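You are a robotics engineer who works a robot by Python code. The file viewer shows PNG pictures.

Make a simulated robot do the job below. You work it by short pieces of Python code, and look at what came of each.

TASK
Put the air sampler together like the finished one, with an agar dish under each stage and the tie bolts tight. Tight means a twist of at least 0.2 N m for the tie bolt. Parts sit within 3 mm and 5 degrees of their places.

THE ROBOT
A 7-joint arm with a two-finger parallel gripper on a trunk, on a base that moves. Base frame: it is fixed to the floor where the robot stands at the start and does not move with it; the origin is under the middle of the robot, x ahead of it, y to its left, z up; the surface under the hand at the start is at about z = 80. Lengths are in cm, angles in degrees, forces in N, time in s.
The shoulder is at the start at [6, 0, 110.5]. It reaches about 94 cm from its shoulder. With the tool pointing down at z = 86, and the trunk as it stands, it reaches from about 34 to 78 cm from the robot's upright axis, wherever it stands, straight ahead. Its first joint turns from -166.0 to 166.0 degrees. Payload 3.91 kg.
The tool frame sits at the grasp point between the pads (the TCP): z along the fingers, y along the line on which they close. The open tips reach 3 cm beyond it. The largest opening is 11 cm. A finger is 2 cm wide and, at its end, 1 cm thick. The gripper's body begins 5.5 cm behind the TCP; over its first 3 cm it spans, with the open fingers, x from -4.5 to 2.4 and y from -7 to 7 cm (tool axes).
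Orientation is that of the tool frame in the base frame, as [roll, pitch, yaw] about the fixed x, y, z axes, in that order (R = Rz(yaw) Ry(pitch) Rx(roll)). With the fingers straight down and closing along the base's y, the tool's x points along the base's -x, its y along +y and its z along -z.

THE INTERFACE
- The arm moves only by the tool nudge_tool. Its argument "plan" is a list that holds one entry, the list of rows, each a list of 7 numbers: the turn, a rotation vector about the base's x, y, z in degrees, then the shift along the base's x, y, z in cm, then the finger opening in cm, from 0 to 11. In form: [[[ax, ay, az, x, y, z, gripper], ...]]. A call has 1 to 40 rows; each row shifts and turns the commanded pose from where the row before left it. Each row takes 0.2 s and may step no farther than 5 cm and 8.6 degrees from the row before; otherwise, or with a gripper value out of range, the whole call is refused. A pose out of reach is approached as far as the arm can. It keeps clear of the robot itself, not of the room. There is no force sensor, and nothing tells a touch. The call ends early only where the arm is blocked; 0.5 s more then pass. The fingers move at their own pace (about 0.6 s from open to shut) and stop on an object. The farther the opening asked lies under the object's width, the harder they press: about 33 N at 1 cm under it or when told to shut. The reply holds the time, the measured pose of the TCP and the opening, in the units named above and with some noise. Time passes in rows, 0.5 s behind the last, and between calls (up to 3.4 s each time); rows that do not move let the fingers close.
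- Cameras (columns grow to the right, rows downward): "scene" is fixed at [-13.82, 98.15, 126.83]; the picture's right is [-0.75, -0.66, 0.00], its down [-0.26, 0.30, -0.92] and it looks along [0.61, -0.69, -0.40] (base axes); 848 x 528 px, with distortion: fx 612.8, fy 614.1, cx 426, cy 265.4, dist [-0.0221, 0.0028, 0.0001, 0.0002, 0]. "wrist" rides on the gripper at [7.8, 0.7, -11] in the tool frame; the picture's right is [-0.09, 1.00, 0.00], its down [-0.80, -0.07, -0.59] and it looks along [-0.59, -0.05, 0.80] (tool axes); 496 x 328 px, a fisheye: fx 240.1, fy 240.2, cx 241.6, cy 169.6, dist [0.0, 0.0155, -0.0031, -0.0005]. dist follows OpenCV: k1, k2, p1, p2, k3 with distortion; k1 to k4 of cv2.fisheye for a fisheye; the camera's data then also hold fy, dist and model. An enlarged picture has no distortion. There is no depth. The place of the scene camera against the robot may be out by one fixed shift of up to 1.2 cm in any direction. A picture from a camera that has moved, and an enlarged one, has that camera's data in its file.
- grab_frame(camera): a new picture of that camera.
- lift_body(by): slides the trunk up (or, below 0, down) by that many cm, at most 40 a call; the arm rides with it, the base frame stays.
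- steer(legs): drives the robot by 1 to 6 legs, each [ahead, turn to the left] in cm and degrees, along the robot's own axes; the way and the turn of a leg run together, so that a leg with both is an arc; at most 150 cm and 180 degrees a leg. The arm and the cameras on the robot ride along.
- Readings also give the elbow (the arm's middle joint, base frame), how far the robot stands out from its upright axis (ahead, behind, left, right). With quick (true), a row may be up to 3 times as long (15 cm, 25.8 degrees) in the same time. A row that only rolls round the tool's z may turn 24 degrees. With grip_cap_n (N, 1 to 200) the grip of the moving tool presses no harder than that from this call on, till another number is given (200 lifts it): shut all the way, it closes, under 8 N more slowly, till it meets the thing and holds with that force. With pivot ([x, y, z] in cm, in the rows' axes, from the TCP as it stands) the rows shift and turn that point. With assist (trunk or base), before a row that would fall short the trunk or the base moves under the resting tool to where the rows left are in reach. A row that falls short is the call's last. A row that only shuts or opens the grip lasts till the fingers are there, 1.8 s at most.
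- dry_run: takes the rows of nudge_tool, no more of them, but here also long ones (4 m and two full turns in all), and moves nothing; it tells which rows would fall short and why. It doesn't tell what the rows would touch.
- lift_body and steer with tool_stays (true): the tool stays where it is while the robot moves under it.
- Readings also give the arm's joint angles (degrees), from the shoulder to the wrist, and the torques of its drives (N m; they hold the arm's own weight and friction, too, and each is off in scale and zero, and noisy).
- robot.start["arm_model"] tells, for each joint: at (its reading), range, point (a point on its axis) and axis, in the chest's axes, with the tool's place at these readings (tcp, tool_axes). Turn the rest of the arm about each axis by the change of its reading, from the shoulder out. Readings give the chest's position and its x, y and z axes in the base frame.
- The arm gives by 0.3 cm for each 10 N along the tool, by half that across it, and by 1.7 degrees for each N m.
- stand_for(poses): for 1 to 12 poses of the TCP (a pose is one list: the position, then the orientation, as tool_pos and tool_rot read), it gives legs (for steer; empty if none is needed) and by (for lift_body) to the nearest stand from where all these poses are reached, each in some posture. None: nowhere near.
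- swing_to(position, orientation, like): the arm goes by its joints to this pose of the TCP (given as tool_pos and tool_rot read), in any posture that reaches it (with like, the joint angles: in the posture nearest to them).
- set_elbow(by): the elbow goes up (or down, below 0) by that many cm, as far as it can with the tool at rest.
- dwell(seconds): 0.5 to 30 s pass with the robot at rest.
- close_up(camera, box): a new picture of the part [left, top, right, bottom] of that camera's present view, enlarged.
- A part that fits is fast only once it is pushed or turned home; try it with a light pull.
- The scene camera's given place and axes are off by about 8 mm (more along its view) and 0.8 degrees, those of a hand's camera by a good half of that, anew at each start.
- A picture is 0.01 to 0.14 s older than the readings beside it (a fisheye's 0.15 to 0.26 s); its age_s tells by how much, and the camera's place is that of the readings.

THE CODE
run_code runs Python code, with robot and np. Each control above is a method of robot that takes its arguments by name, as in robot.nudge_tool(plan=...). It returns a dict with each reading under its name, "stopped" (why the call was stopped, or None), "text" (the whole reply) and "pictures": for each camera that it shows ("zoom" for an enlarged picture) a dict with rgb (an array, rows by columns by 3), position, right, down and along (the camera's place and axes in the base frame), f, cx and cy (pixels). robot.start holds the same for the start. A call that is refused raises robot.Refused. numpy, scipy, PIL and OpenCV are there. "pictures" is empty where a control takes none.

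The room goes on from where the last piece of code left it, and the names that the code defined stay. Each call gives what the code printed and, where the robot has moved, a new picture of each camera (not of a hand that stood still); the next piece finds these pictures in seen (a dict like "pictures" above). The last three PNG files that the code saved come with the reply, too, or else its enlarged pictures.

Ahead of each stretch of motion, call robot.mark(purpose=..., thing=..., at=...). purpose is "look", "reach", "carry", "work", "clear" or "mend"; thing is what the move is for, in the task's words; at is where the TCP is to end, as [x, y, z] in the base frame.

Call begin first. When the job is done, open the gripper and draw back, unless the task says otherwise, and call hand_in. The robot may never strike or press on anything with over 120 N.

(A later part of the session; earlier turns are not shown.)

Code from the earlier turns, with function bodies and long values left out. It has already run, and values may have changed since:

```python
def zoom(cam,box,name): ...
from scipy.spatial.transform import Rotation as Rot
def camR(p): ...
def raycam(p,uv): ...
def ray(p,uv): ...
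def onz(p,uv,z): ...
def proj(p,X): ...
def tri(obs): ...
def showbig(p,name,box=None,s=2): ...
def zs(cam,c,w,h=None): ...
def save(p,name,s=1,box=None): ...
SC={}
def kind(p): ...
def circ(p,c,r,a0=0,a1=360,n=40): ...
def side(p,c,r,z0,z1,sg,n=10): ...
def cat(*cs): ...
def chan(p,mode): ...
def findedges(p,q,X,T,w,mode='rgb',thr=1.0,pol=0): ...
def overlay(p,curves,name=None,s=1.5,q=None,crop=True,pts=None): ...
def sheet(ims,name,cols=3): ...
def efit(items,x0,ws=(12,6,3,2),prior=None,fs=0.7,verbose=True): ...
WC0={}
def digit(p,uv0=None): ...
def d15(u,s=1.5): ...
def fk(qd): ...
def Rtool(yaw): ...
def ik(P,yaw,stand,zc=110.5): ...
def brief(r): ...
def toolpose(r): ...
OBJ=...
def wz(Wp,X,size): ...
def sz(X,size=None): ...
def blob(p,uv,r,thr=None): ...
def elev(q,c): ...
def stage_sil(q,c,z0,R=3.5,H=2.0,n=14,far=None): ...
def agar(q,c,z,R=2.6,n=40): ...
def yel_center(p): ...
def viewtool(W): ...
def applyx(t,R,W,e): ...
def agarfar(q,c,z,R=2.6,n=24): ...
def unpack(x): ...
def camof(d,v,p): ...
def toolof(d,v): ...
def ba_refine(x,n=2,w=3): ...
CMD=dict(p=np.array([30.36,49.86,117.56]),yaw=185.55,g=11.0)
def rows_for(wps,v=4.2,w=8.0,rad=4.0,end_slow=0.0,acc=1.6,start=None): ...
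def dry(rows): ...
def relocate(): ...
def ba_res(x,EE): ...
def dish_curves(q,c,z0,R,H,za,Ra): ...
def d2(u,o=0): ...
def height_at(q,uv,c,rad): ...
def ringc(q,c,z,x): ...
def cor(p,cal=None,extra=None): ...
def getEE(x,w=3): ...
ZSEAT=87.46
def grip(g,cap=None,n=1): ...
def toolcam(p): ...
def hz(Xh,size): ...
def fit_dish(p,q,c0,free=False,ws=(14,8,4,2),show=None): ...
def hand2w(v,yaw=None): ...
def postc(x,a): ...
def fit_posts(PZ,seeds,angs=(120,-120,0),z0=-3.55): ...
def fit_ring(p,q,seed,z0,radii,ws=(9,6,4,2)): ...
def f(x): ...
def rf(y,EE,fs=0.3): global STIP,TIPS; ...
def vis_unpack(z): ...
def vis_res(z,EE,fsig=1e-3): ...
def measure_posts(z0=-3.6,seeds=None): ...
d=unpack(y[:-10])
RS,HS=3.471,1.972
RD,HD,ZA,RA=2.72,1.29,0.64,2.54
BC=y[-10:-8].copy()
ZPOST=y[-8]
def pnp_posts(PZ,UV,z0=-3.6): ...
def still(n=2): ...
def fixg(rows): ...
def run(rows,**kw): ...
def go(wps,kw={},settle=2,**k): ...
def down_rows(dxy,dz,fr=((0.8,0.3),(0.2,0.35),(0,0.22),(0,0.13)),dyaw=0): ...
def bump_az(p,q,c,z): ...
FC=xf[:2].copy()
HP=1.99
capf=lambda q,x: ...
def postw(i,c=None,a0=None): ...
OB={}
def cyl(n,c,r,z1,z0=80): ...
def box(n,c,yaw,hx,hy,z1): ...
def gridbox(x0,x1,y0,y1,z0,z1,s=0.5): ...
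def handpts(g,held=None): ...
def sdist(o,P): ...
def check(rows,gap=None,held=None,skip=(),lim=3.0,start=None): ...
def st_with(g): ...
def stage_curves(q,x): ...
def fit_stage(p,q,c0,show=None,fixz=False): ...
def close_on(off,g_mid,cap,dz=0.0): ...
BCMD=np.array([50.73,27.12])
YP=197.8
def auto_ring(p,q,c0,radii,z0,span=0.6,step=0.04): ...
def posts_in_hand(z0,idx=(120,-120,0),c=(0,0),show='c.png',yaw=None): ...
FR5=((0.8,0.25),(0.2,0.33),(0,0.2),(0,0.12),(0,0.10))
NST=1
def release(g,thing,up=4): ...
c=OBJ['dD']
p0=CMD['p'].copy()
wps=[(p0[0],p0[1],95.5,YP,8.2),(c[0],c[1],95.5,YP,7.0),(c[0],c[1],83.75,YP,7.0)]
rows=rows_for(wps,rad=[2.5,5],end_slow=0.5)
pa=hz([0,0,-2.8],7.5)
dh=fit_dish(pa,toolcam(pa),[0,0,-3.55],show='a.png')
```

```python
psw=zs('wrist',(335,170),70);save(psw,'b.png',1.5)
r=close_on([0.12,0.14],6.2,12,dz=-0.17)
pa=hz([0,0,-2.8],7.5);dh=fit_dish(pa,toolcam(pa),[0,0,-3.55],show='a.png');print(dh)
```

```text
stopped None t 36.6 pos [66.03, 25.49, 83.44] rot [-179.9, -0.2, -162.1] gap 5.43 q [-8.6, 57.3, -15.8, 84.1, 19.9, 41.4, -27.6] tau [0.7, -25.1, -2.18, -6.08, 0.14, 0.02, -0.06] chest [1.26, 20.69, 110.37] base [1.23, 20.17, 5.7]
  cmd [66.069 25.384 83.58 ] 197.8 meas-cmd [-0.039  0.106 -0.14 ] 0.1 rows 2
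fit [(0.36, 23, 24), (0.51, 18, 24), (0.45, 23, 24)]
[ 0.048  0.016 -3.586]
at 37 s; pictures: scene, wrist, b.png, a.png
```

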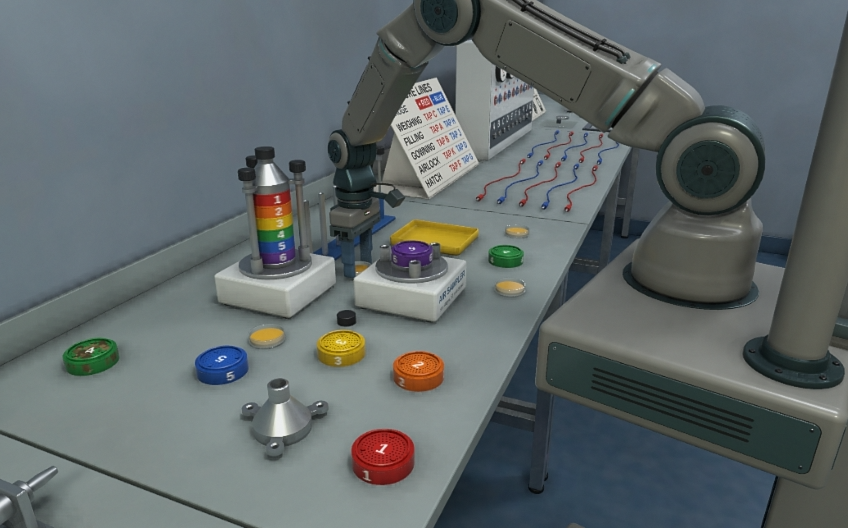

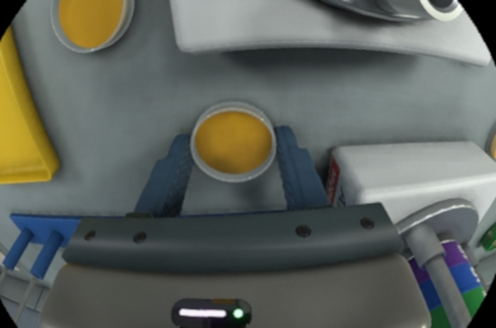

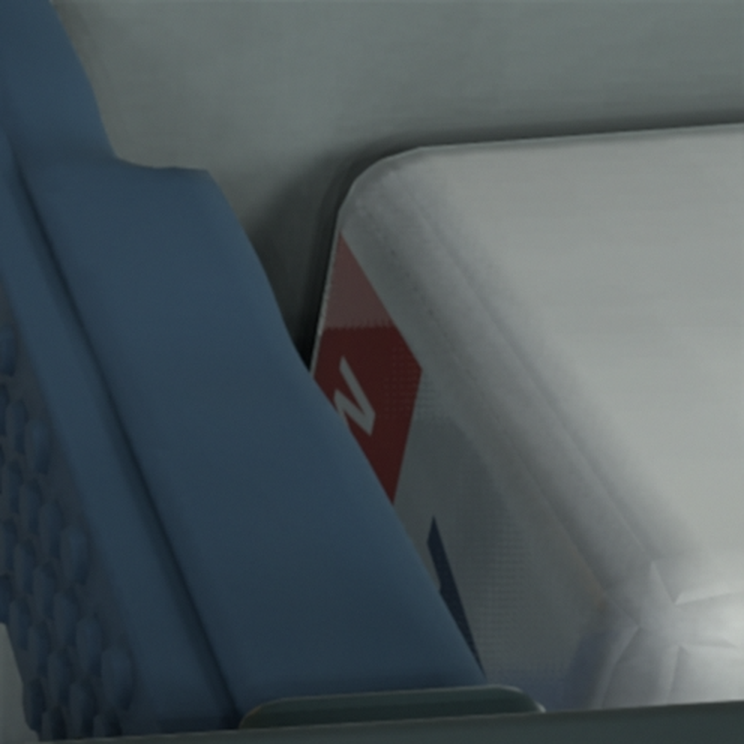

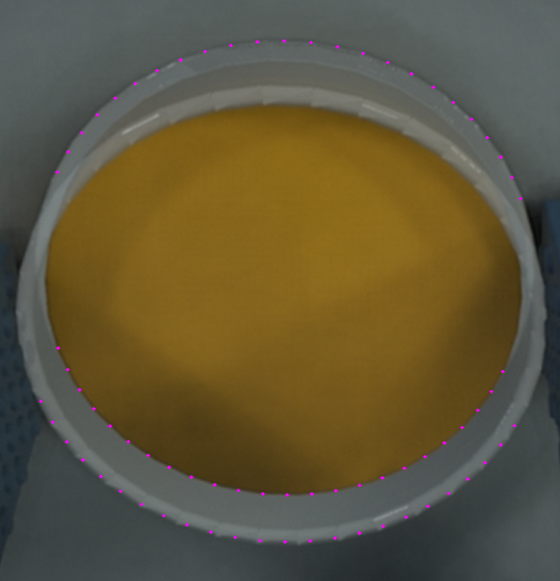

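```python
def ztop(): return ZSEAT+NST*HP
def carry_to_stack(thing,off,zbot,hover,held,gap,via=(),yaw=None,rad=None,zup=None):
    yaw=YP if yaw is None else yaw
    tx=BCMD-hand2w(off[:2],yaw);p0=CMD['p'].copy();zh=zbot+hover-off[2];zt=zup or zh+2.0
    robot.mark(purpose='carry',thing=thing,at=[tx[0],tx[1],zbot-off[2]])
    wps=list(via) if via else [(p0[0],p0[1],zt,CMD['yaw'],0)]
    wps=wps+[(tx[0],tx[1],zt,yaw,0),(tx[0],tx[1],zh,yaw,0)]
    rows=rows_for(wps,rad=rad or [4.5]*(len(wps)-2)+[1.8],acc=1.3);check(rows,gap=gap,held=held)
    return rows
del OB['dD']
rows=carry_to_stack('agar dish',dh,ztop()+0.2,0.8,[(2.75,-3.6,-2.3)],5.5)
r=run(rows+still(2))
def stack_in_hand(ztop_hand,show='c.png',a=75):
    "top stage of the stack in hand axes, from its near outline"
    p=hz([-0.6,0,ztop_hand-0.5],10);q=toolcam(p)
    f=lambda x:[circ(q,[x[0],x[1],x[2]-HP],RS,-55,55,24),circ(q,[x[0],x[1],x[2]],RS,-a,a,30)]
    return p,q,f
pa=hz([0,0,-2.8],7.5);dh=fit_dish(pa,toolcam(pa),dh);print(dh)
xp=posts_in_hand(ZPOST-CMD['p'][2],idx=(120,-120))
save(hz([-0.5,0,-4],12),'a.png',1.6);save(sz([BC[0],BC[1],90.5]),'b.png',1.5)
```

```text
clearance {'stack': (0.59, 9), 'post1': (1.79, 9), 'post0': (1.8, 9), 'post2': (1.93, 9), 'finbox': (2.16, 0), 'finb1': (2.54, 4)}
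stopped None t 39.1 pos [50.61, 27.26, 93.92] rot [-179.8, 0.1, -162.1] gap 5.43 q [-18.7, 30.5, -19.9, 118.4, 17.8, 33.8, -25.9] tau [-0.08, -17.35, -1.64, -6.04, 0.0, 0.15, 0.02] chest [1.29, 20.61, 110.44] base [1.23, 20.17, 5.7]
  cmd [50.689 27.09  94.036] 197.8 meas-cmd [-0.079  0.17  -0.116] 0.1 rows 12
fit [(0.23, 24, 24), (0.53, 17, 24), (0.37, 21, 24)]
[ 0.043  0.017 -3.59 ]
fit [(0.15, 33, 36), (0.07, 35, 36)]
fit [(0.15, 35, 36), (0.07, 35, 36)]
posts [-0.013 -0.196 -4.949  0.009] res [-0.    -0.002  0.     0.002 -0.03 ]
at 39 s; pictures: scene, wrist, c.png, a.png, b.png
```

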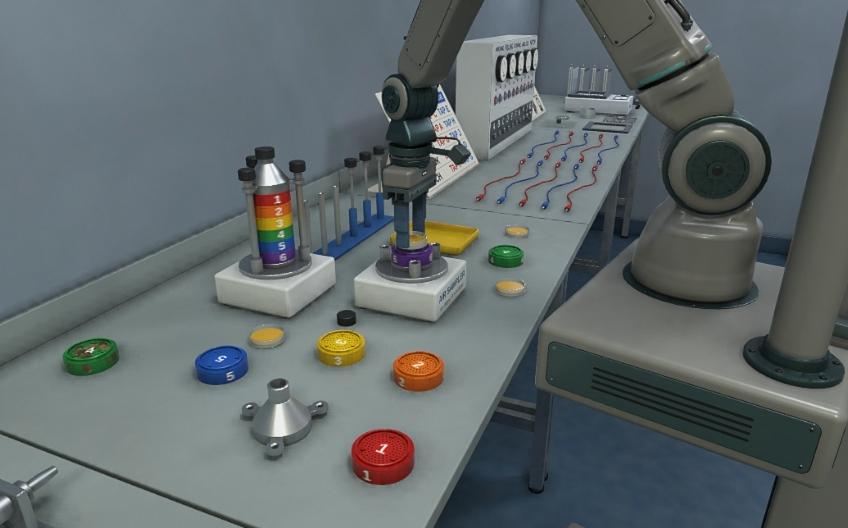

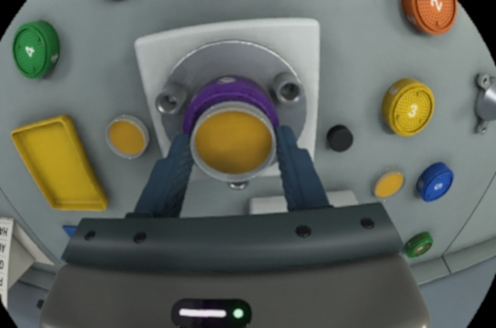

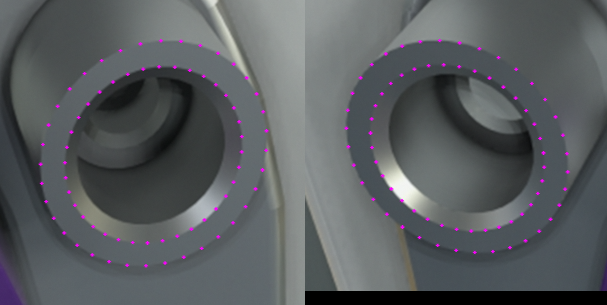

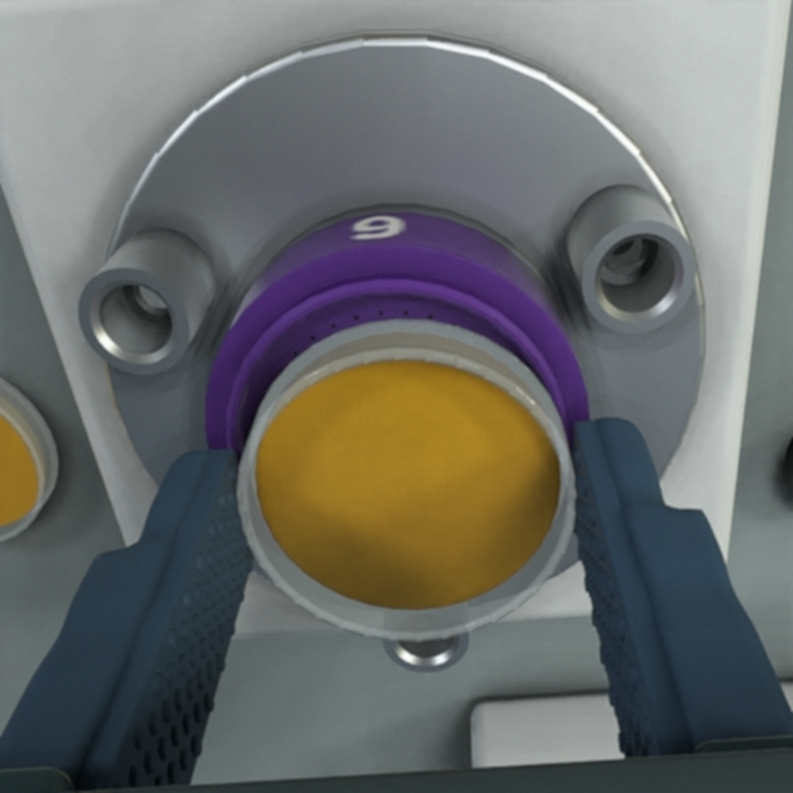

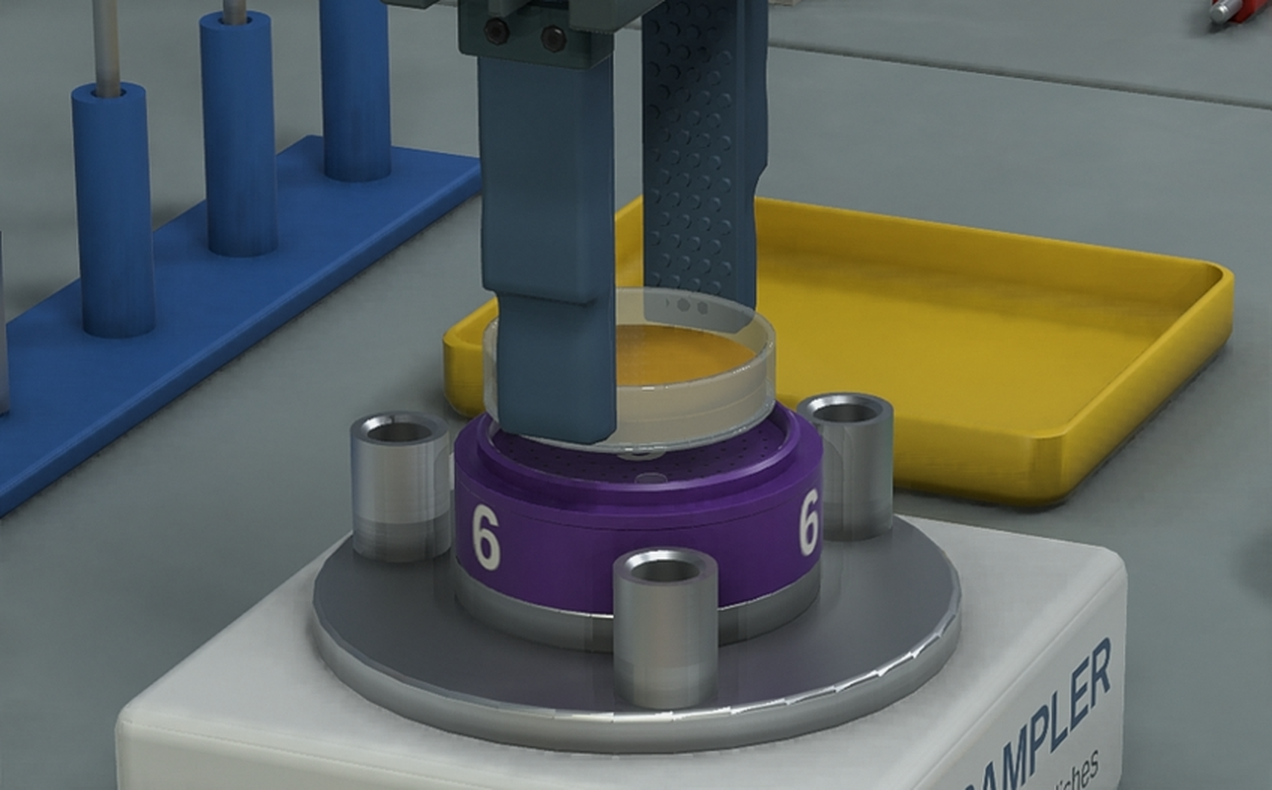

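```python
def stack_in_hand(xp,show='c.png',amax=80):
    "top stage of the stack in hand axes, from its near outline; height from the posts"
    zt=xp[2]+(ztop()-ZPOST)
    p=hz([-0.8,0,zt-0.5],9.5);q=toolcam(p)
    f=lambda x:[circ(q,[x[0],x[1],x[2]-HP],RS,-48,48,24),cat(circ(q,[x[0],x[1],x[2]],RS,66,amax,6),circ(q,[x[0],x[1],x[2]],RS,-amax,-66,6))]
    x=efit([(p,lambda x,j=j:(q,)+f(x)[j],'chroma') for j in (0,1)],[xp[0],xp[1],zt],ws=(9,5,3,2),prior=lambda x:[(x[2]-zt)/0.01])
    overlay(p,f(x),show,q=q);print('stack',x);return x
xs=stack_in_hand(xp)
dxy=hand2w(xs[:2]-dh[:2]);dz=(xs[2]+0.2)-dh[2];print(dxy,dz)
FR4=((0.9,0.2),(0.1,0.3),(0,0.3),(0,0.2))
r=run(down_rows(dxy,dz,FR4)+still(2))
pa=hz([0,0,-2.8],7.5);dh2=fit_dish(pa,toolcam(pa),dh);print(dh2)
xp=posts_in_hand(ZPOST-CMD['p'][2],idx=(120,-120),show=None);xs=stack_in_hand(xp,'a.png');print('off',dh2[:2]-xs[:2],'above bumps',dh2[2]-xs[2]-0.2)
```

```text
fit [(0.23, 20, 24), (0.17, 11, 12)]
stack [-0.035 -0.219 -4.603]
[-0.001 -0.249] -0.8133370505398569
stopped None t 40.4 pos [50.6, 26.84, 93.24] rot [-179.8, 0.1, -162.1] gap 5.43 q [-17.7, 31.4, -19.4, 118.4, 18.2, 32.9, -26.7] tau [0.33, -16.16, -2.16, -5.15, -0.1, -0.17, -0.04] chest [1.26, 20.6, 110.45] base [1.22, 20.17, 5.7]
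  cmd [50.688 26.841 93.222] 197.8 meas-cmd [-0.088 -0.001  0.018] 0.1 rows 6
fit [(0.23, 24, 24), (0.56, 19, 24), (0.33, 23, 24)]
[ 0.036  0.019 -3.581]
fit [(0.12, 33, 36), (0.09, 36, 36)]
fit [(0.11, 35, 36), (0.09, 34, 36)]
posts [ 0.028  0.152 -4.182  0.099] res [ 0.     0.003 -0.    -0.003  0.06 ]
fit [(0.21, 22, 24), (0.15, 9, 12)]
stack [ 0.017  0.109 -3.836]
off [ 0.02 -0.09] above bumps 0.055429868385035774
at 40 s; pictures: scene, wrist, c.png, a.png
```

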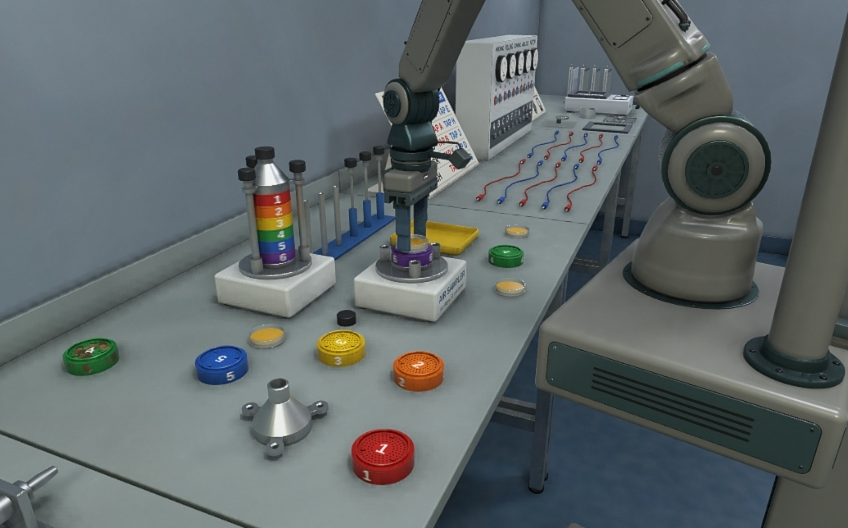

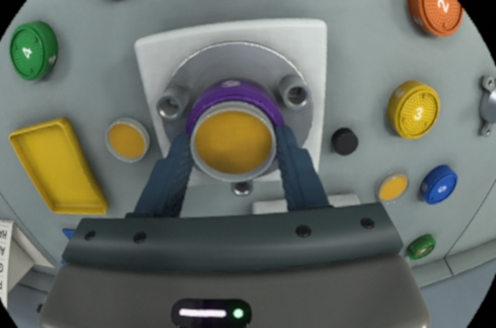

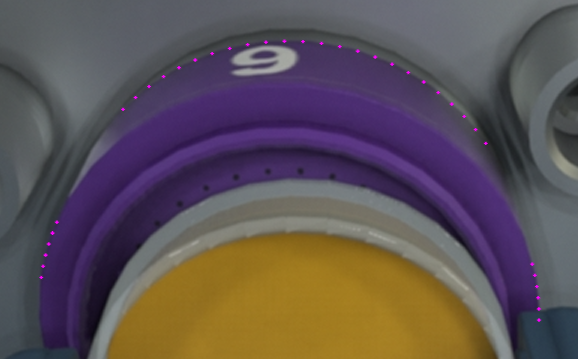

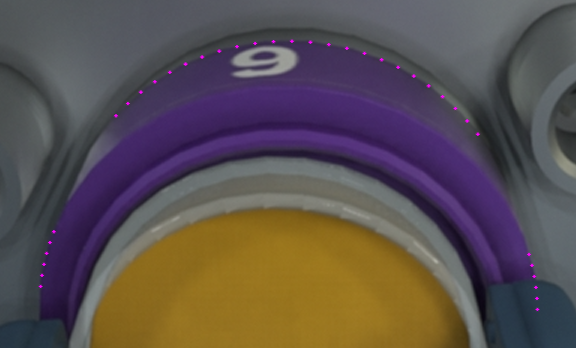

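```python
def reach(thing,c,yaw,g,zg,g0,ztrav,via=(),zin=None,rad=None,dryonly=False,skip=()):
    p0=CMD['p'].copy();st=st_with(g0)
    wps=[(p0[0],p0[1],ztrav,CMD['yaw'],g0)]+list(via)+[(c[0],c[1],zin or zg+8,yaw,g),(c[0],c[1],zg,yaw,g)]
    rows=rows_for(wps,start=st,rad=rad or [2.5]+[5]*len(via)+[4],end_slow=0.5);check(rows,start=st,skip=skip)
    return rows
cyl('stack',BC,3.5,ztop()+0.4);cyl('topdish',BC,2.75,ztop()+1.5)
c=np.array(OBJ['s5'][:2])+[-0.15,0.25]
rows=reach('stage 5',c,166,8.8,83.7,6.6,97.3,via=[(52,45,96,180,8.8)])
r=release(6.6,'agar dish')
robot.mark(purpose='reach',thing='stage 5',at=[c[0],c[1],83.6])
r=run(rows+still(2))
pa=hz([0,0,-2.5],9);sh=fit_stage(pa,toolcam(pa),[0,0,-3.55],'a.png');print(sh)
save(sz([BC[0],BC[1],90.5]),'b.png',1.5)
```

```text
clearance {'topdish': (0.43, 0), 'stack': (0.65, 0), 's5': (0.7, 14), 'post1': (1.49, 0), 'post2': (1.49, 0), 'dF': (2.32, 13)}
stopped None t 41.0 pos [50.62, 26.77, 93.11] rot [-179.8, 0.1, -162.2] gap 6.64 q [-17.7, 31.5, -19.3, 118.6, 18.3, 32.6, -26.8] tau [0.29, -16.76, -1.61, -6.0, 0.05, 0.13, -0.09] chest [1.29, 20.59, 110.44] base [1.23, 20.17, 5.7]
  cmd [50.688 26.841 93.222] 197.8 meas-cmd [-0.068 -0.071 -0.112] 0.0 rows 1
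stopped None t 44.5 pos [55.2, 61.79, 83.57] rot [-179.9, 0.2, 165.9] gap 8.72 q [-47.6, 63.0, -22.9, 73.6, 27.3, 48.8, 37.6] tau [0.12, -26.28, -3.03, -6.28, 0.06, 0.0, -0.07] chest [1.29, 20.59, 110.42] base [1.23, 20.17, 5.7]
  cmd [55.213 61.688 83.7  ] 166.0 meas-cmd [-0.013  0.102 -0.13 ] -0.1 rows 17
fit [(0.15, 48, 48)]
[ 0.144 -0.007 -3.601]
at 45 s; pictures: scene, wrist, a.png, b.png
```

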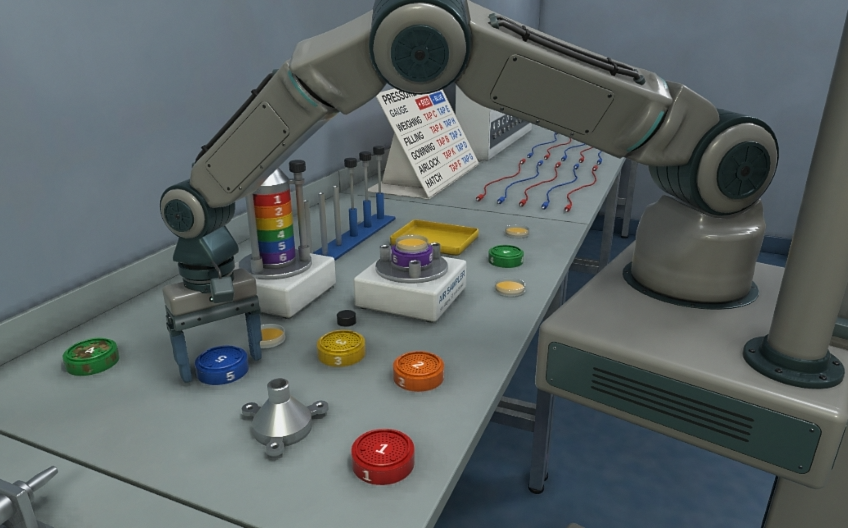

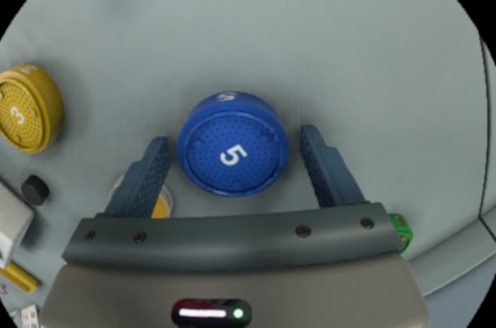

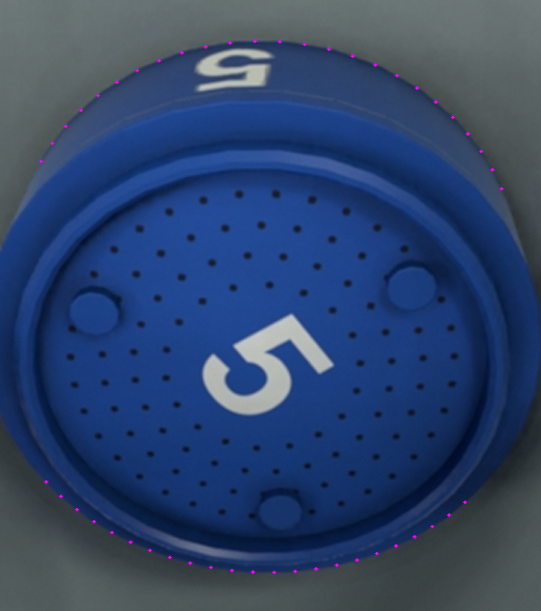

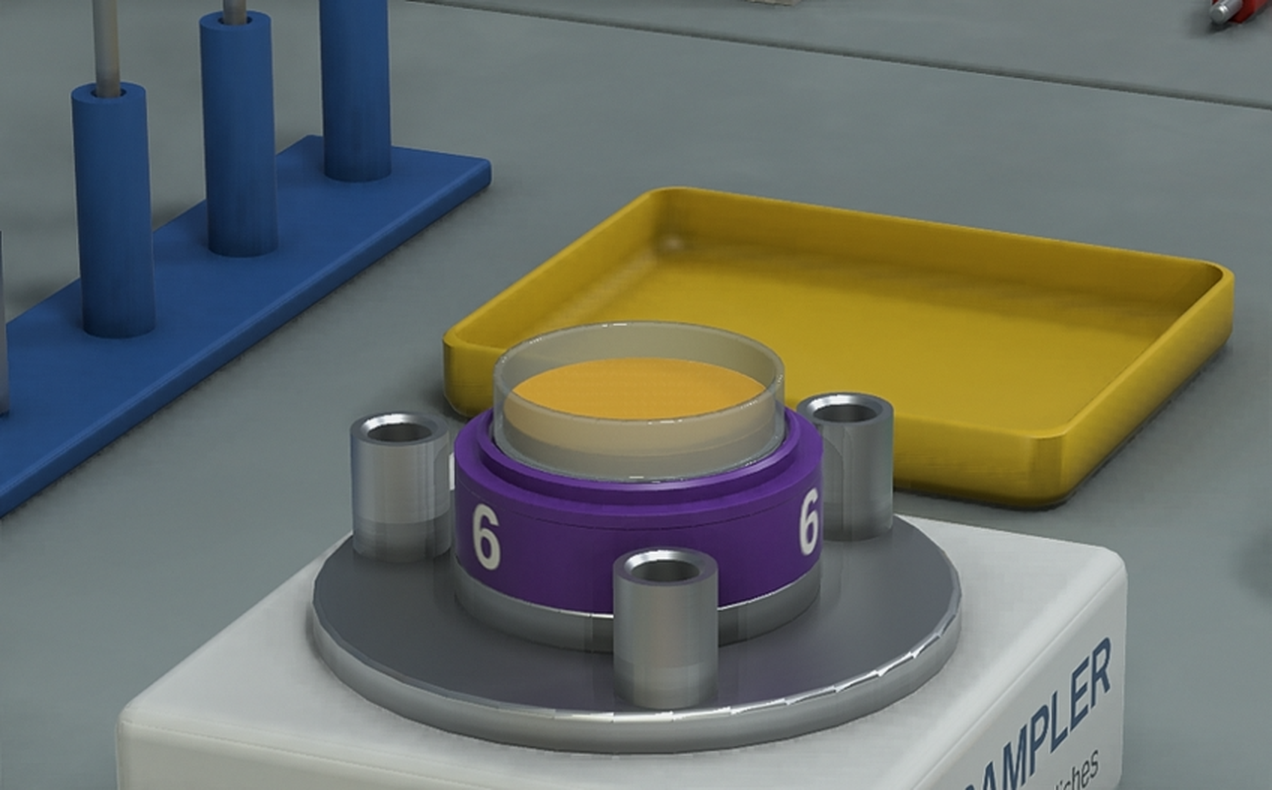

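```python
def scene_dish(show=None):
    zt=ztop();p=sz([BC[0],BC[1],zt+0.5]);q=cor(p)
    def f(x):
        R=Rot.from_rotvec(np.radians([x[3],x[4],0])).as_matrix();c=np.array(x[:3]);out=[]
        for X,T in (circ(q,c+[0,0,ZA],RA,115,245,24),circ(q,c+[0,0,HD],RD,110,250,24),cat(side(q,c,RD,c[2]+0.6,c[2]+1.15,1,5),side(q,c,RD,c[2]+0.6,c[2]+1.15,-1,5))):
            out.append(((X-c)@R.T+c,T))
        return out
    x=efit([(p,lambda x,j=j:(q,)+f(x)[j],m) for j,m in enumerate(('yellow','rgb','rgb'))],[BC[0],BC[1],zt+0.2,0,0],ws=(6,4,2),prior=lambda x:np.r_[(x[:2]-BC)/0.05,x[3:]/3])
    print('scene dish: offset',x[:2]-BC,'above bumps',round(x[2]-zt-0.2,2),'tilt',x[3:])
    if show: overlay(p,f(x),show,s=2.5,q=q)
scene_dish('b.png')
r=grip(0,20);del OB['s5']
pa=hz([0,0,-2.5],9);sh=fit_stage(pa,toolcam(pa),sh);print(sh)
BCMD=np.array([50.72,27.02]);p0=CMD['p']
rows=carry_to_stack('stage 5',sh,ztop(),1.95,[(3.5,-3.6,-1.2)],7,via=[(p0[0]-0.5,p0[1]-0.5,91,166,0),(52,43,97,185,0)],rad=[4,5,1.8])
r=run(rows+still(2))
pa=hz([0,0,-2.5],9);sh=fit_stage(pa,toolcam(pa),sh);print(sh)
xp=posts_in_hand(ZPOST-CMD['p'][2],idx=(120,-120),show=None)
xs=stack_in_hand(xp,'c.png',72)
save(hz([-0.5,0,-4],12),'a.png',1.6)
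```

```text
fit [(0.21, 24, 24), (0.3, 15, 24), (0.28, 9, 10)]
scene dish: offset [-0.036 -0.022] above bumps 0.03 tilt [-0.113  0.162]
stopped None t 45.5 pos [55.21, 61.83, 83.54] rot [-179.8, 0.2, 165.8] gap 6.92 q [-47.7, 63.1, -22.9, 73.4, 27.2, 48.9, 37.8] tau [-0.01, -26.27, -2.95, -6.28, 0.13, -0.07, -0.06] chest [1.29, 20.6, 110.42] base [1.23, 20.17, 5.7]
  cmd [55.213 61.688 83.7  ] 166.0 meas-cmd [-0.003  0.142 -0.16 ] -0.2 rows 1
fit [(0.15, 48, 48)]
[ 0.14   0.014 -3.607]
clearance {'topdish': (0.81, 13), 'stack': (1.56, 13), 'post1': (2.35, 13), 'post2': (2.36, 13), 'post0': (2.38, 13), 'dF': (2.93, 0)}
stopped None t 49.1 pos [50.62, 26.96, 94.8] rot [-179.8, -0.1, -162.2] gap 6.91 q [-19.5, 29.4, -21.2, 118.3, 17.4, 35.4, -25.7] tau [0.05, -17.47, -1.76, -6.2, -0.01, 0.11, -0.04] chest [1.26, 20.69, 110.55] base [1.23, 20.17, 5.7]
  cmd [50.591 26.964 95.007] 197.8 meas-cmd [ 0.029 -0.004 -0.207] 0.0 rows 16
fit [(0.22, 46, 48)]
[ 0.127  0.017 -3.608]
fit [(0.21, 32, 36), (0.09, 36, 36)]
fit [(0.13, 35, 36), (0.08, 35, 36)]
posts [ 0.153 -0.026 -5.801  0.189] res [ 0.001  0.009 -0.001 -0.009  0.15 ]
fit [(0.19, 23, 24), (0.38, 8, 12)]
stack [ 0.15  -0.067 -5.454]
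at 49 s; pictures: scene, wrist, b.png, c.png, a.png
```

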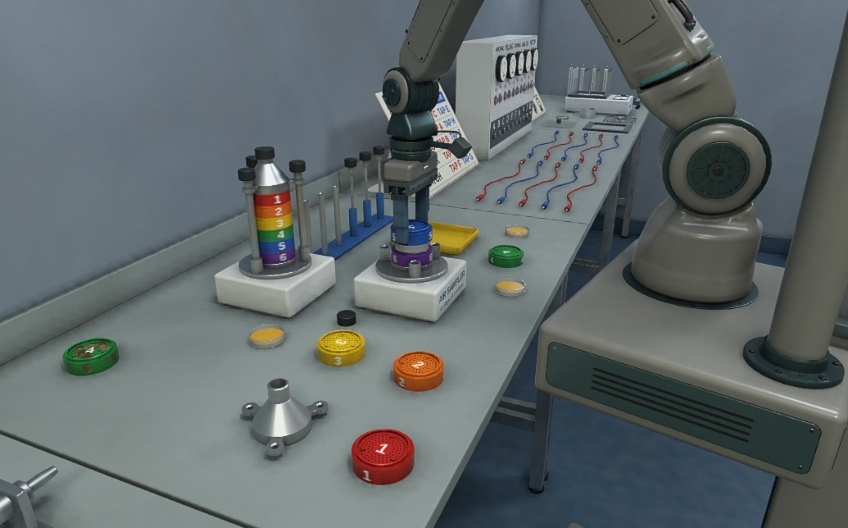

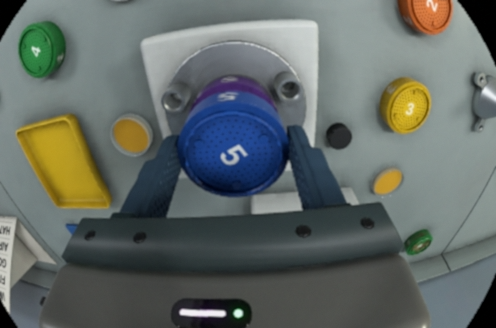

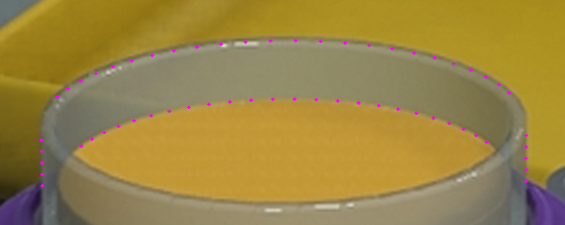

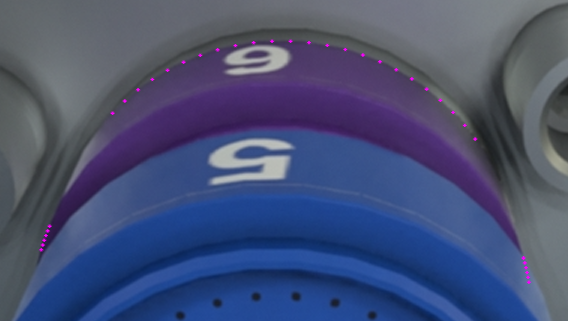

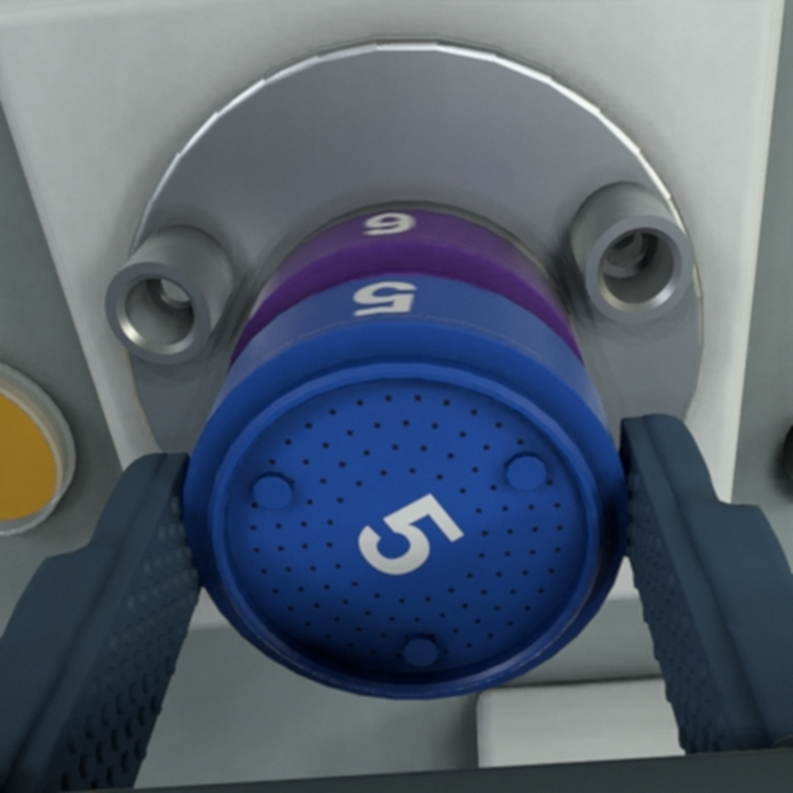

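```python
def seat_stage(xs,sh,gain=0.6,press=0.12):
    dxy=hand2w(xs[:2]-sh[:2])*gain;dz=xs[2]-sh[2];print('corr',dxy,dz)
    r=run(down_rows(dxy,dz-press,FR5)+still(2))
    pa=hz([0,0,-2.5],9);sh2=fit_stage(pa,toolcam(pa),sh);print('in hand',sh2)
    xp=posts_in_hand(ZPOST-CMD['p'][2]-0.1,idx=(120,-120),show=None);print('gap to seat',sh2[2]-(xp[2]+ztop()-ZPOST),'off posts',sh2[:2]-xp[:2])
    save(sz([BC[0],BC[1],ztop()+0.5]),'b.png',1.5)
seat_stage(xs,sh)
```

```text
corr [ 0.028 -0.044] -1.845812836703392
stopped None t 50.6 pos [50.69, 26.88, 93.04] rot [-179.8, 0.0, -162.3] gap 6.91 q [-18.1, 31.6, -19.8, 118.5, 18.6, 32.9, -26.9] tau [-0.19, -17.53, -1.9, -5.72, 0.02, 0.02, -0.03] chest [1.25, 20.69, 110.55] base [1.23, 20.17, 5.7]
  cmd [50.619 26.92  93.041] 197.8 meas-cmd [ 0.071 -0.04  -0.001] -0.1 rows 7
fit [(0.21, 44, 48)]
in hand [ 0.132  0.018 -3.615]
fit [(0.12, 34, 36), (0.05, 36, 36)]
fit [(0.15, 33, 36), (0.08, 34, 36)]
posts [ 0.141  0.053 -4.018  0.227] res [ 0.001  0.01  -0.001 -0.011  0.189]
gap to seat 0.05761542292362831 off posts [-0.009 -0.036]
at 51 s; pictures: scene, wrist, b.png
```

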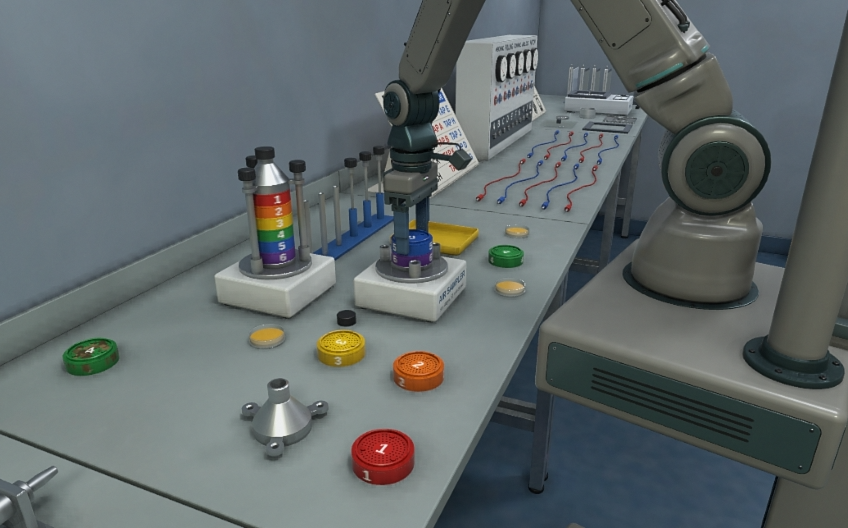

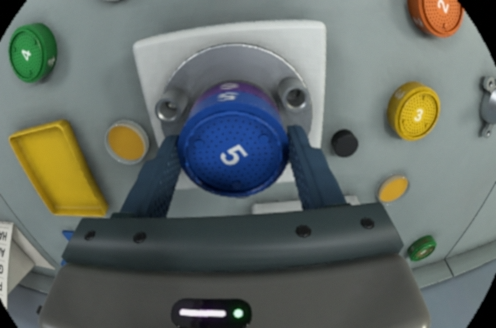

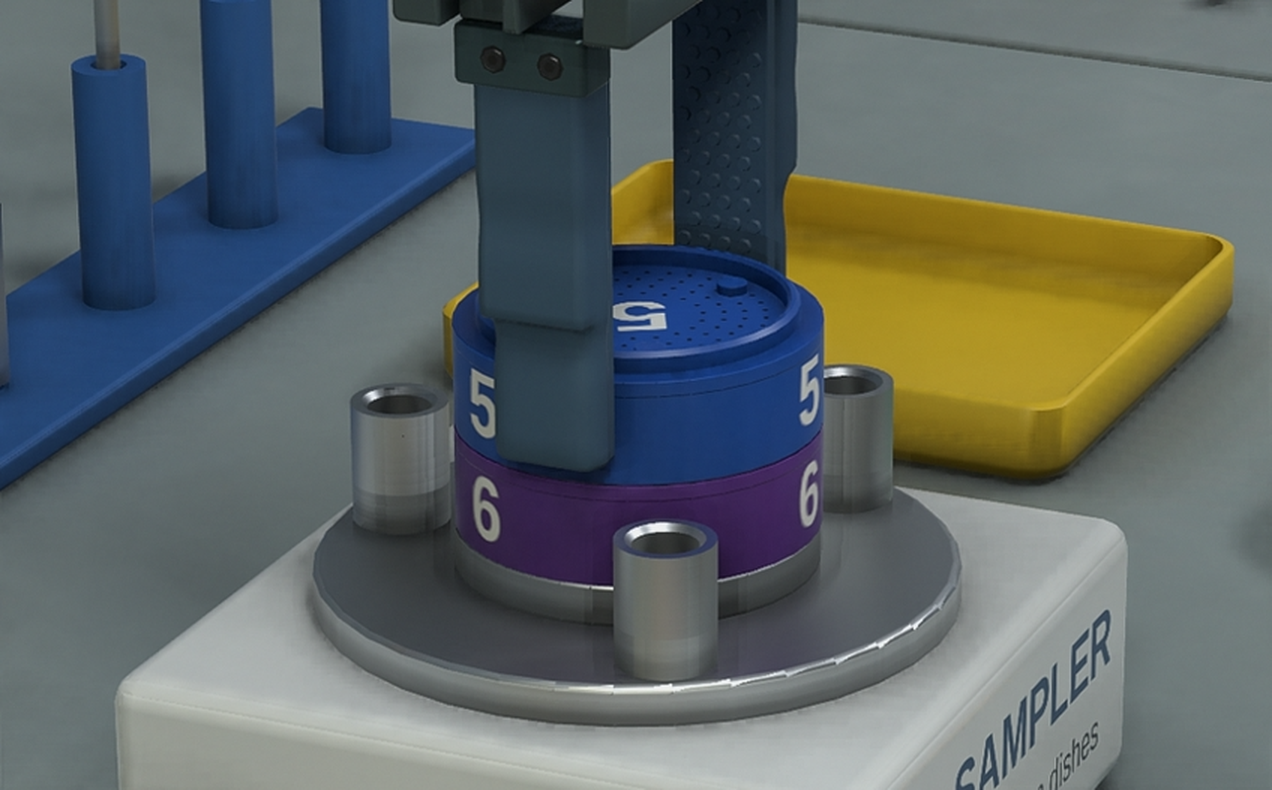

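```python
NST=2;cyl('stack',BC,3.5,ztop()+0.4);OB.pop('topdish',None)
c=np.array(OBJ['dE'][:2])+[0.05,0.05]
rows=reach('agar dish',c,YP,6.9,83.65,8.2,97.5,zin=97.5,rad=[2.5,5])
r=release(8.2,'stage 5')
robot.mark(purpose='reach',thing='agar dish',at=[c[0],c[1],83.6])
r=run(rows+still(2))
pa=hz([0,0,-2.8],7.5);dh=fit_dish(pa,toolcam(pa),[0,0,-3.55],show='a.png');print(dh)
def scene_stack(show=None):
    p=sz([BC[0],BC[1],(ZSEAT+ztop())/2+0.5],max(ztop()-ZSEAT+6,10));q=cor(p);out=[];cv=[]
    for i in range(NST):
        z0=ZSEAT+i*HP
        f=lambda x:[circ(q,[x[0],x[1],x[2]],RS,-70,70,30),cat(side(q,x,RS,x[2]+0.3,x[2]+1.7,1,6),side(q,x,RS,x[2]+0.3,x[2]+1.7,-1,6))]
        dirv=(BC-q['position'][:2]);dirv/=np.linalg.norm(dirv)
        x=efit([(p,lambda x,j=j:(q,)+f(x)[j],'chroma') for j in (0,1)],[BC[0],BC[1],z0],ws=(5,3,2),prior=lambda x:[(x[:2]-BC)@dirv/0.005],verbose=False)
        out.append((round(float(np.cross(dirv,x[:2]-BC)),2),round(float(x[2]-z0),2)));cv+=f(x)
    print('scene stack (sideways, height error)',out)
    if show: overlay(p,cv,show,s=2,q=q)
scene_stack('b.png')
```

```text
clearance {'stack': (0.53, 1), 'dE': (0.67, 10), 'box': (1.02, 10), 'post1': (1.31, 0), 'post2': (1.31, 0), 'plate': (2.53, 10)}
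stopped None t 51.2 pos [50.7, 26.9, 93.03] rot [-179.8, 0.0, -162.3] gap 8.25 q [-18.2, 31.6, -19.8, 118.5, 18.6, 32.9, -26.8] tau [-0.19, -17.35, -1.74, -5.55, -0.02, 0.12, -0.03] chest [1.25, 20.69, 110.55] base [1.23, 20.17, 5.7]
  cmd [50.619 26.92  93.041] 197.8 meas-cmd [ 0.081 -0.02  -0.011] -0.1 rows 1
stopped None t 53.9 pos [58.45, 15.11, 83.57] rot [-180.0, -0.1, -162.3] gap 6.9 q [1.0, 50.1, -15.3, 101.4, 22.6, 31.6, -42.7] tau [0.15, -22.81, -1.8, -4.68, 0.02, -0.01, -0.05] chest [1.25, 20.68, 110.57] base [1.23, 20.17, 5.7]
  cmd [58.481 15.117 83.65 ] 197.8 meas-cmd [-0.031 -0.007 -0.08 ] -0.1 rows 13
fit [(0.59, 24, 24), (0.62, 18, 24), (0.24, 24, 24)]
[ 0.033 -0.058 -3.618]
scene stack (sideways, height error) [(-0.02, 0.05), (-0.02, 0.07)]
at 54 s; pictures: scene, wrist, a.png, b.png
```

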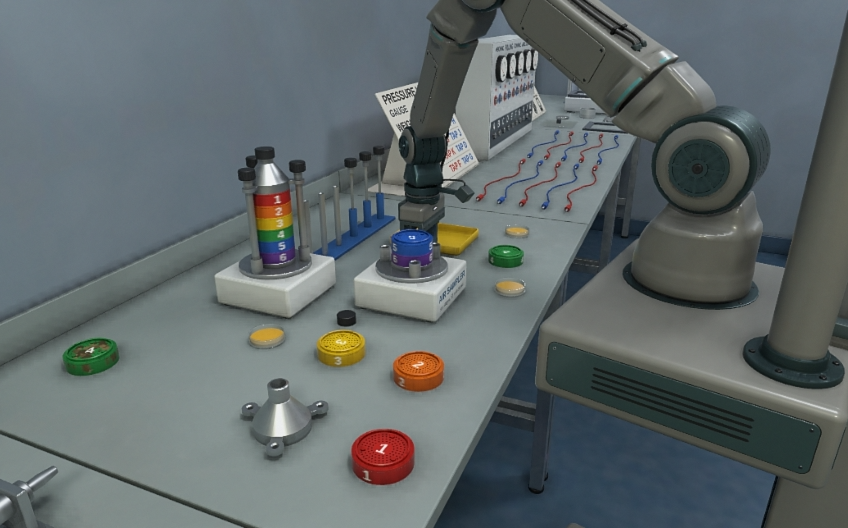

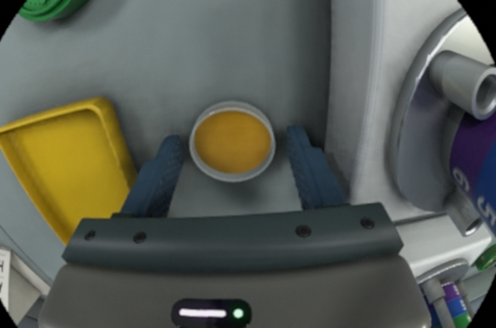

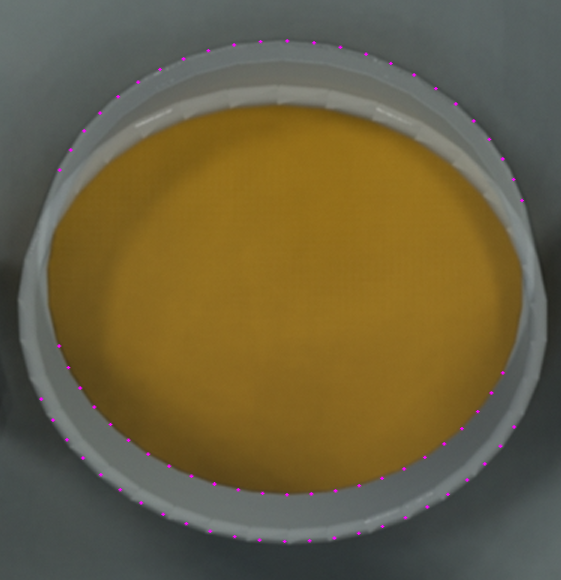

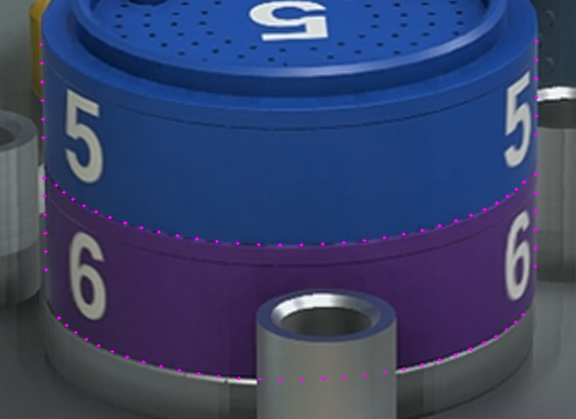

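```python
ZSEAT=87.5;HP=2.0;ZB=0.17
def dish_to_stack(name,via=(),rad=None,yaw=None,zup=None):
    global dh,xp,xs,r
    r=grip(0,12);OB.pop(name,None)
    pa=hz([0,0,-2.8],7.5);dh=fit_dish(pa,toolcam(pa),dh);print('in hand',dh)
    assert 5.2<r['finger_gap']<5.6
    rows=carry_to_stack('agar dish',dh,ztop()+ZB,0.9,[(2.75,-3.6,-2.3)],5.5,via=via,rad=rad,yaw=yaw,zup=zup)
    r=run(rows+still(2))
    pa=hz([0,0,-2.8],7.5);dh=fit_dish(pa,toolcam(pa),dh);print('in hand',dh)
    xp=posts_in_hand(ZPOST-CMD['p'][2],idx=(120,-120),show=None);xs=stack_in_hand(xp,'c.png');print('off',dh[:2]-xs[:2],'above bumps',dh[2]-xs[2]-ZB)
def seat_dish(gain=0.7):
    global dh,xp,xs,r
    dxy=hand2w(xs[:2]-dh[:2])*gain;dz=(xs[2]+ZB)-dh[2];print('corr',dxy,dz)
    r=run(down_rows(dxy,dz-0.03,FR4)+still(2))
    pa=hz([0,0,-2.8],7.5);dh=fit_dish(pa,toolcam(pa),dh);print('in hand',dh)
    xp=posts_in_hand(ZPOST-CMD['p'][2],idx=(120,-120),show=None);xs=stack_in_hand(xp,'a.png');print('off',dh[:2]-xs[:2],'above bumps',dh[2]-xs[2]-ZB)
dish_to_stack('dE')
```

```text
stopped None t 56.0 pos [58.45, 15.11, 83.62] rot [-180.0, -0.1, -162.3] gap 5.36 q [1.0, 50.1, -15.3, 101.5, 22.5, 31.7, -42.6] tau [0.18, -22.28, -2.07, -4.86, 0.0, 0.07, -0.03] chest [1.25, 20.69, 110.57] base [1.23, 20.17, 5.7]
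  cmd [58.481 15.117 83.65 ] 197.8 meas-cmd [-0.031 -0.007 -0.03 ] -0.1 rows 1
fit [(0.38, 24, 24), (0.71, 16, 24), (0.33, 23, 24)]
in hand [ 0.003  0.015 -3.636]
clearance {'stack': (0.77, 9), 'box': (1.72, 1), 'plate': (2.76, 0)}
stopped None t 58.7 pos [50.65, 26.9, 96.15] rot [-180.0, -0.1, -162.3] gap 5.36 q [-18.6, 27.8, -20.3, 117.8, 15.6, 37.1, -24.3] tau [0.48, -16.4, -1.36, -6.22, 0.04, 0.12, -0.07] chest [1.26, 20.7, 110.6] base [1.23, 20.17, 5.7]
  cmd [50.722 27.005 96.206] 197.8 meas-cmd [-0.072 -0.105 -0.056] -0.1 rows 12
fit [(0.13, 24, 24), (0.31, 21, 24), (0.52, 23, 24)]
in hand [ 0.     0.013 -3.648]
fit [(0.13, 33, 36), (0.09, 36, 36)]
fit [(0.13, 35, 36), (0.07, 35, 36)]
posts [ 0.195  0.069 -7.173  0.274] res [ 0.001  0.015 -0.001 -0.015  0.235]
fit [(0.16, 22, 24), (0.54, 9, 12)]
stack [ 0.192 -0.029 -4.78 ]
off [-0.192  0.042] above bumps 0.9617341212191127
at 59 s; pictures: scene, wrist, c.png
```

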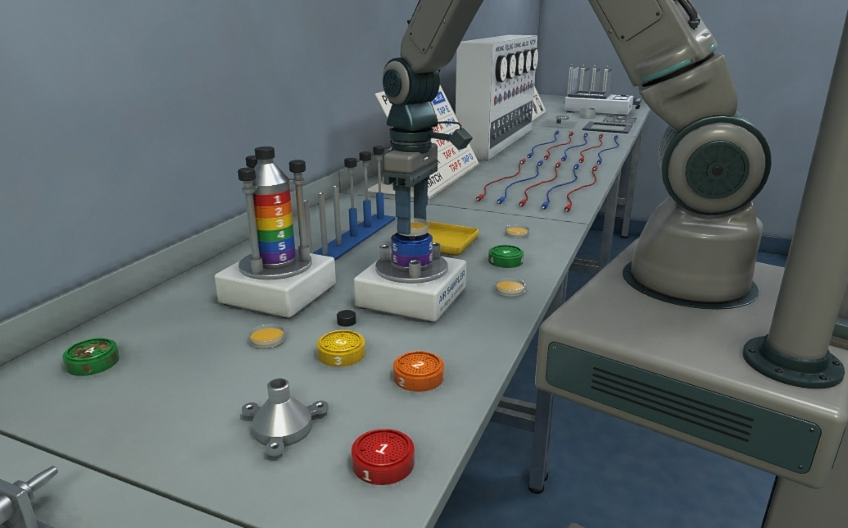

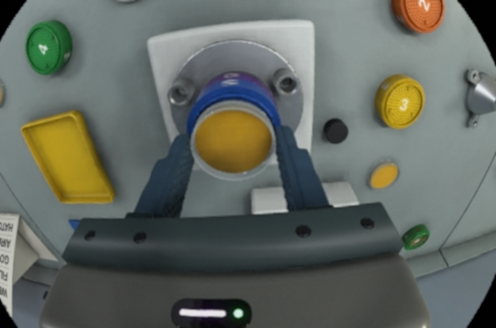

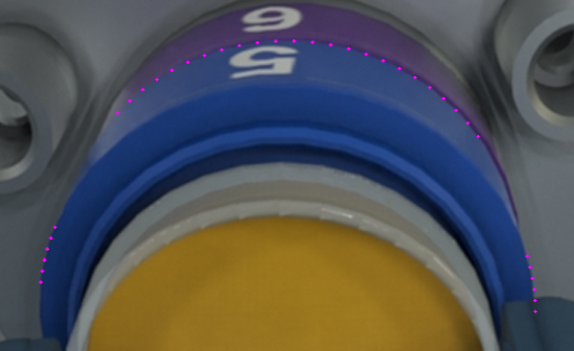

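```python
seat_dish(0.8)
```

```text
corr [0.156 0.015] -0.9617341212191128
stopped None t 59.9 pos [50.85, 27.12, 95.24] rot [180.0, 0.0, -162.3] gap 5.36 q [-18.2, 29.1, -19.7, 117.5, 16.2, 36.0, -24.6] tau [-0.5, -16.39, -1.16, -5.43, 0.06, 0.17, 0.0] chest [1.24, 20.68, 110.6] base [1.23, 20.17, 5.7]
  cmd [50.878 27.02  95.214] 197.8 meas-cmd [-0.028  0.1    0.026] -0.1 rows 6
fit [(0.57, 23, 24), (0.5, 18, 24), (0.21, 24, 24)]
in hand [-0.022  0.023 -3.555]
fit [(0.14, 30, 36), (0.07, 36, 36)]
fit [(0.1, 35, 36), (0.09, 35, 36)]
posts [-0.213  0.101 -6.265  0.293] res [ 0.001  0.015 -0.001 -0.015  0.255]
fit [(0.17, 22, 24), (0.47, 10, 12)]
stack [-0.2    0.004 -3.872]
off [0.178 0.019] above bumps 0.14655482805815892
at 60 s; pictures: scene, wrist, a.png
```

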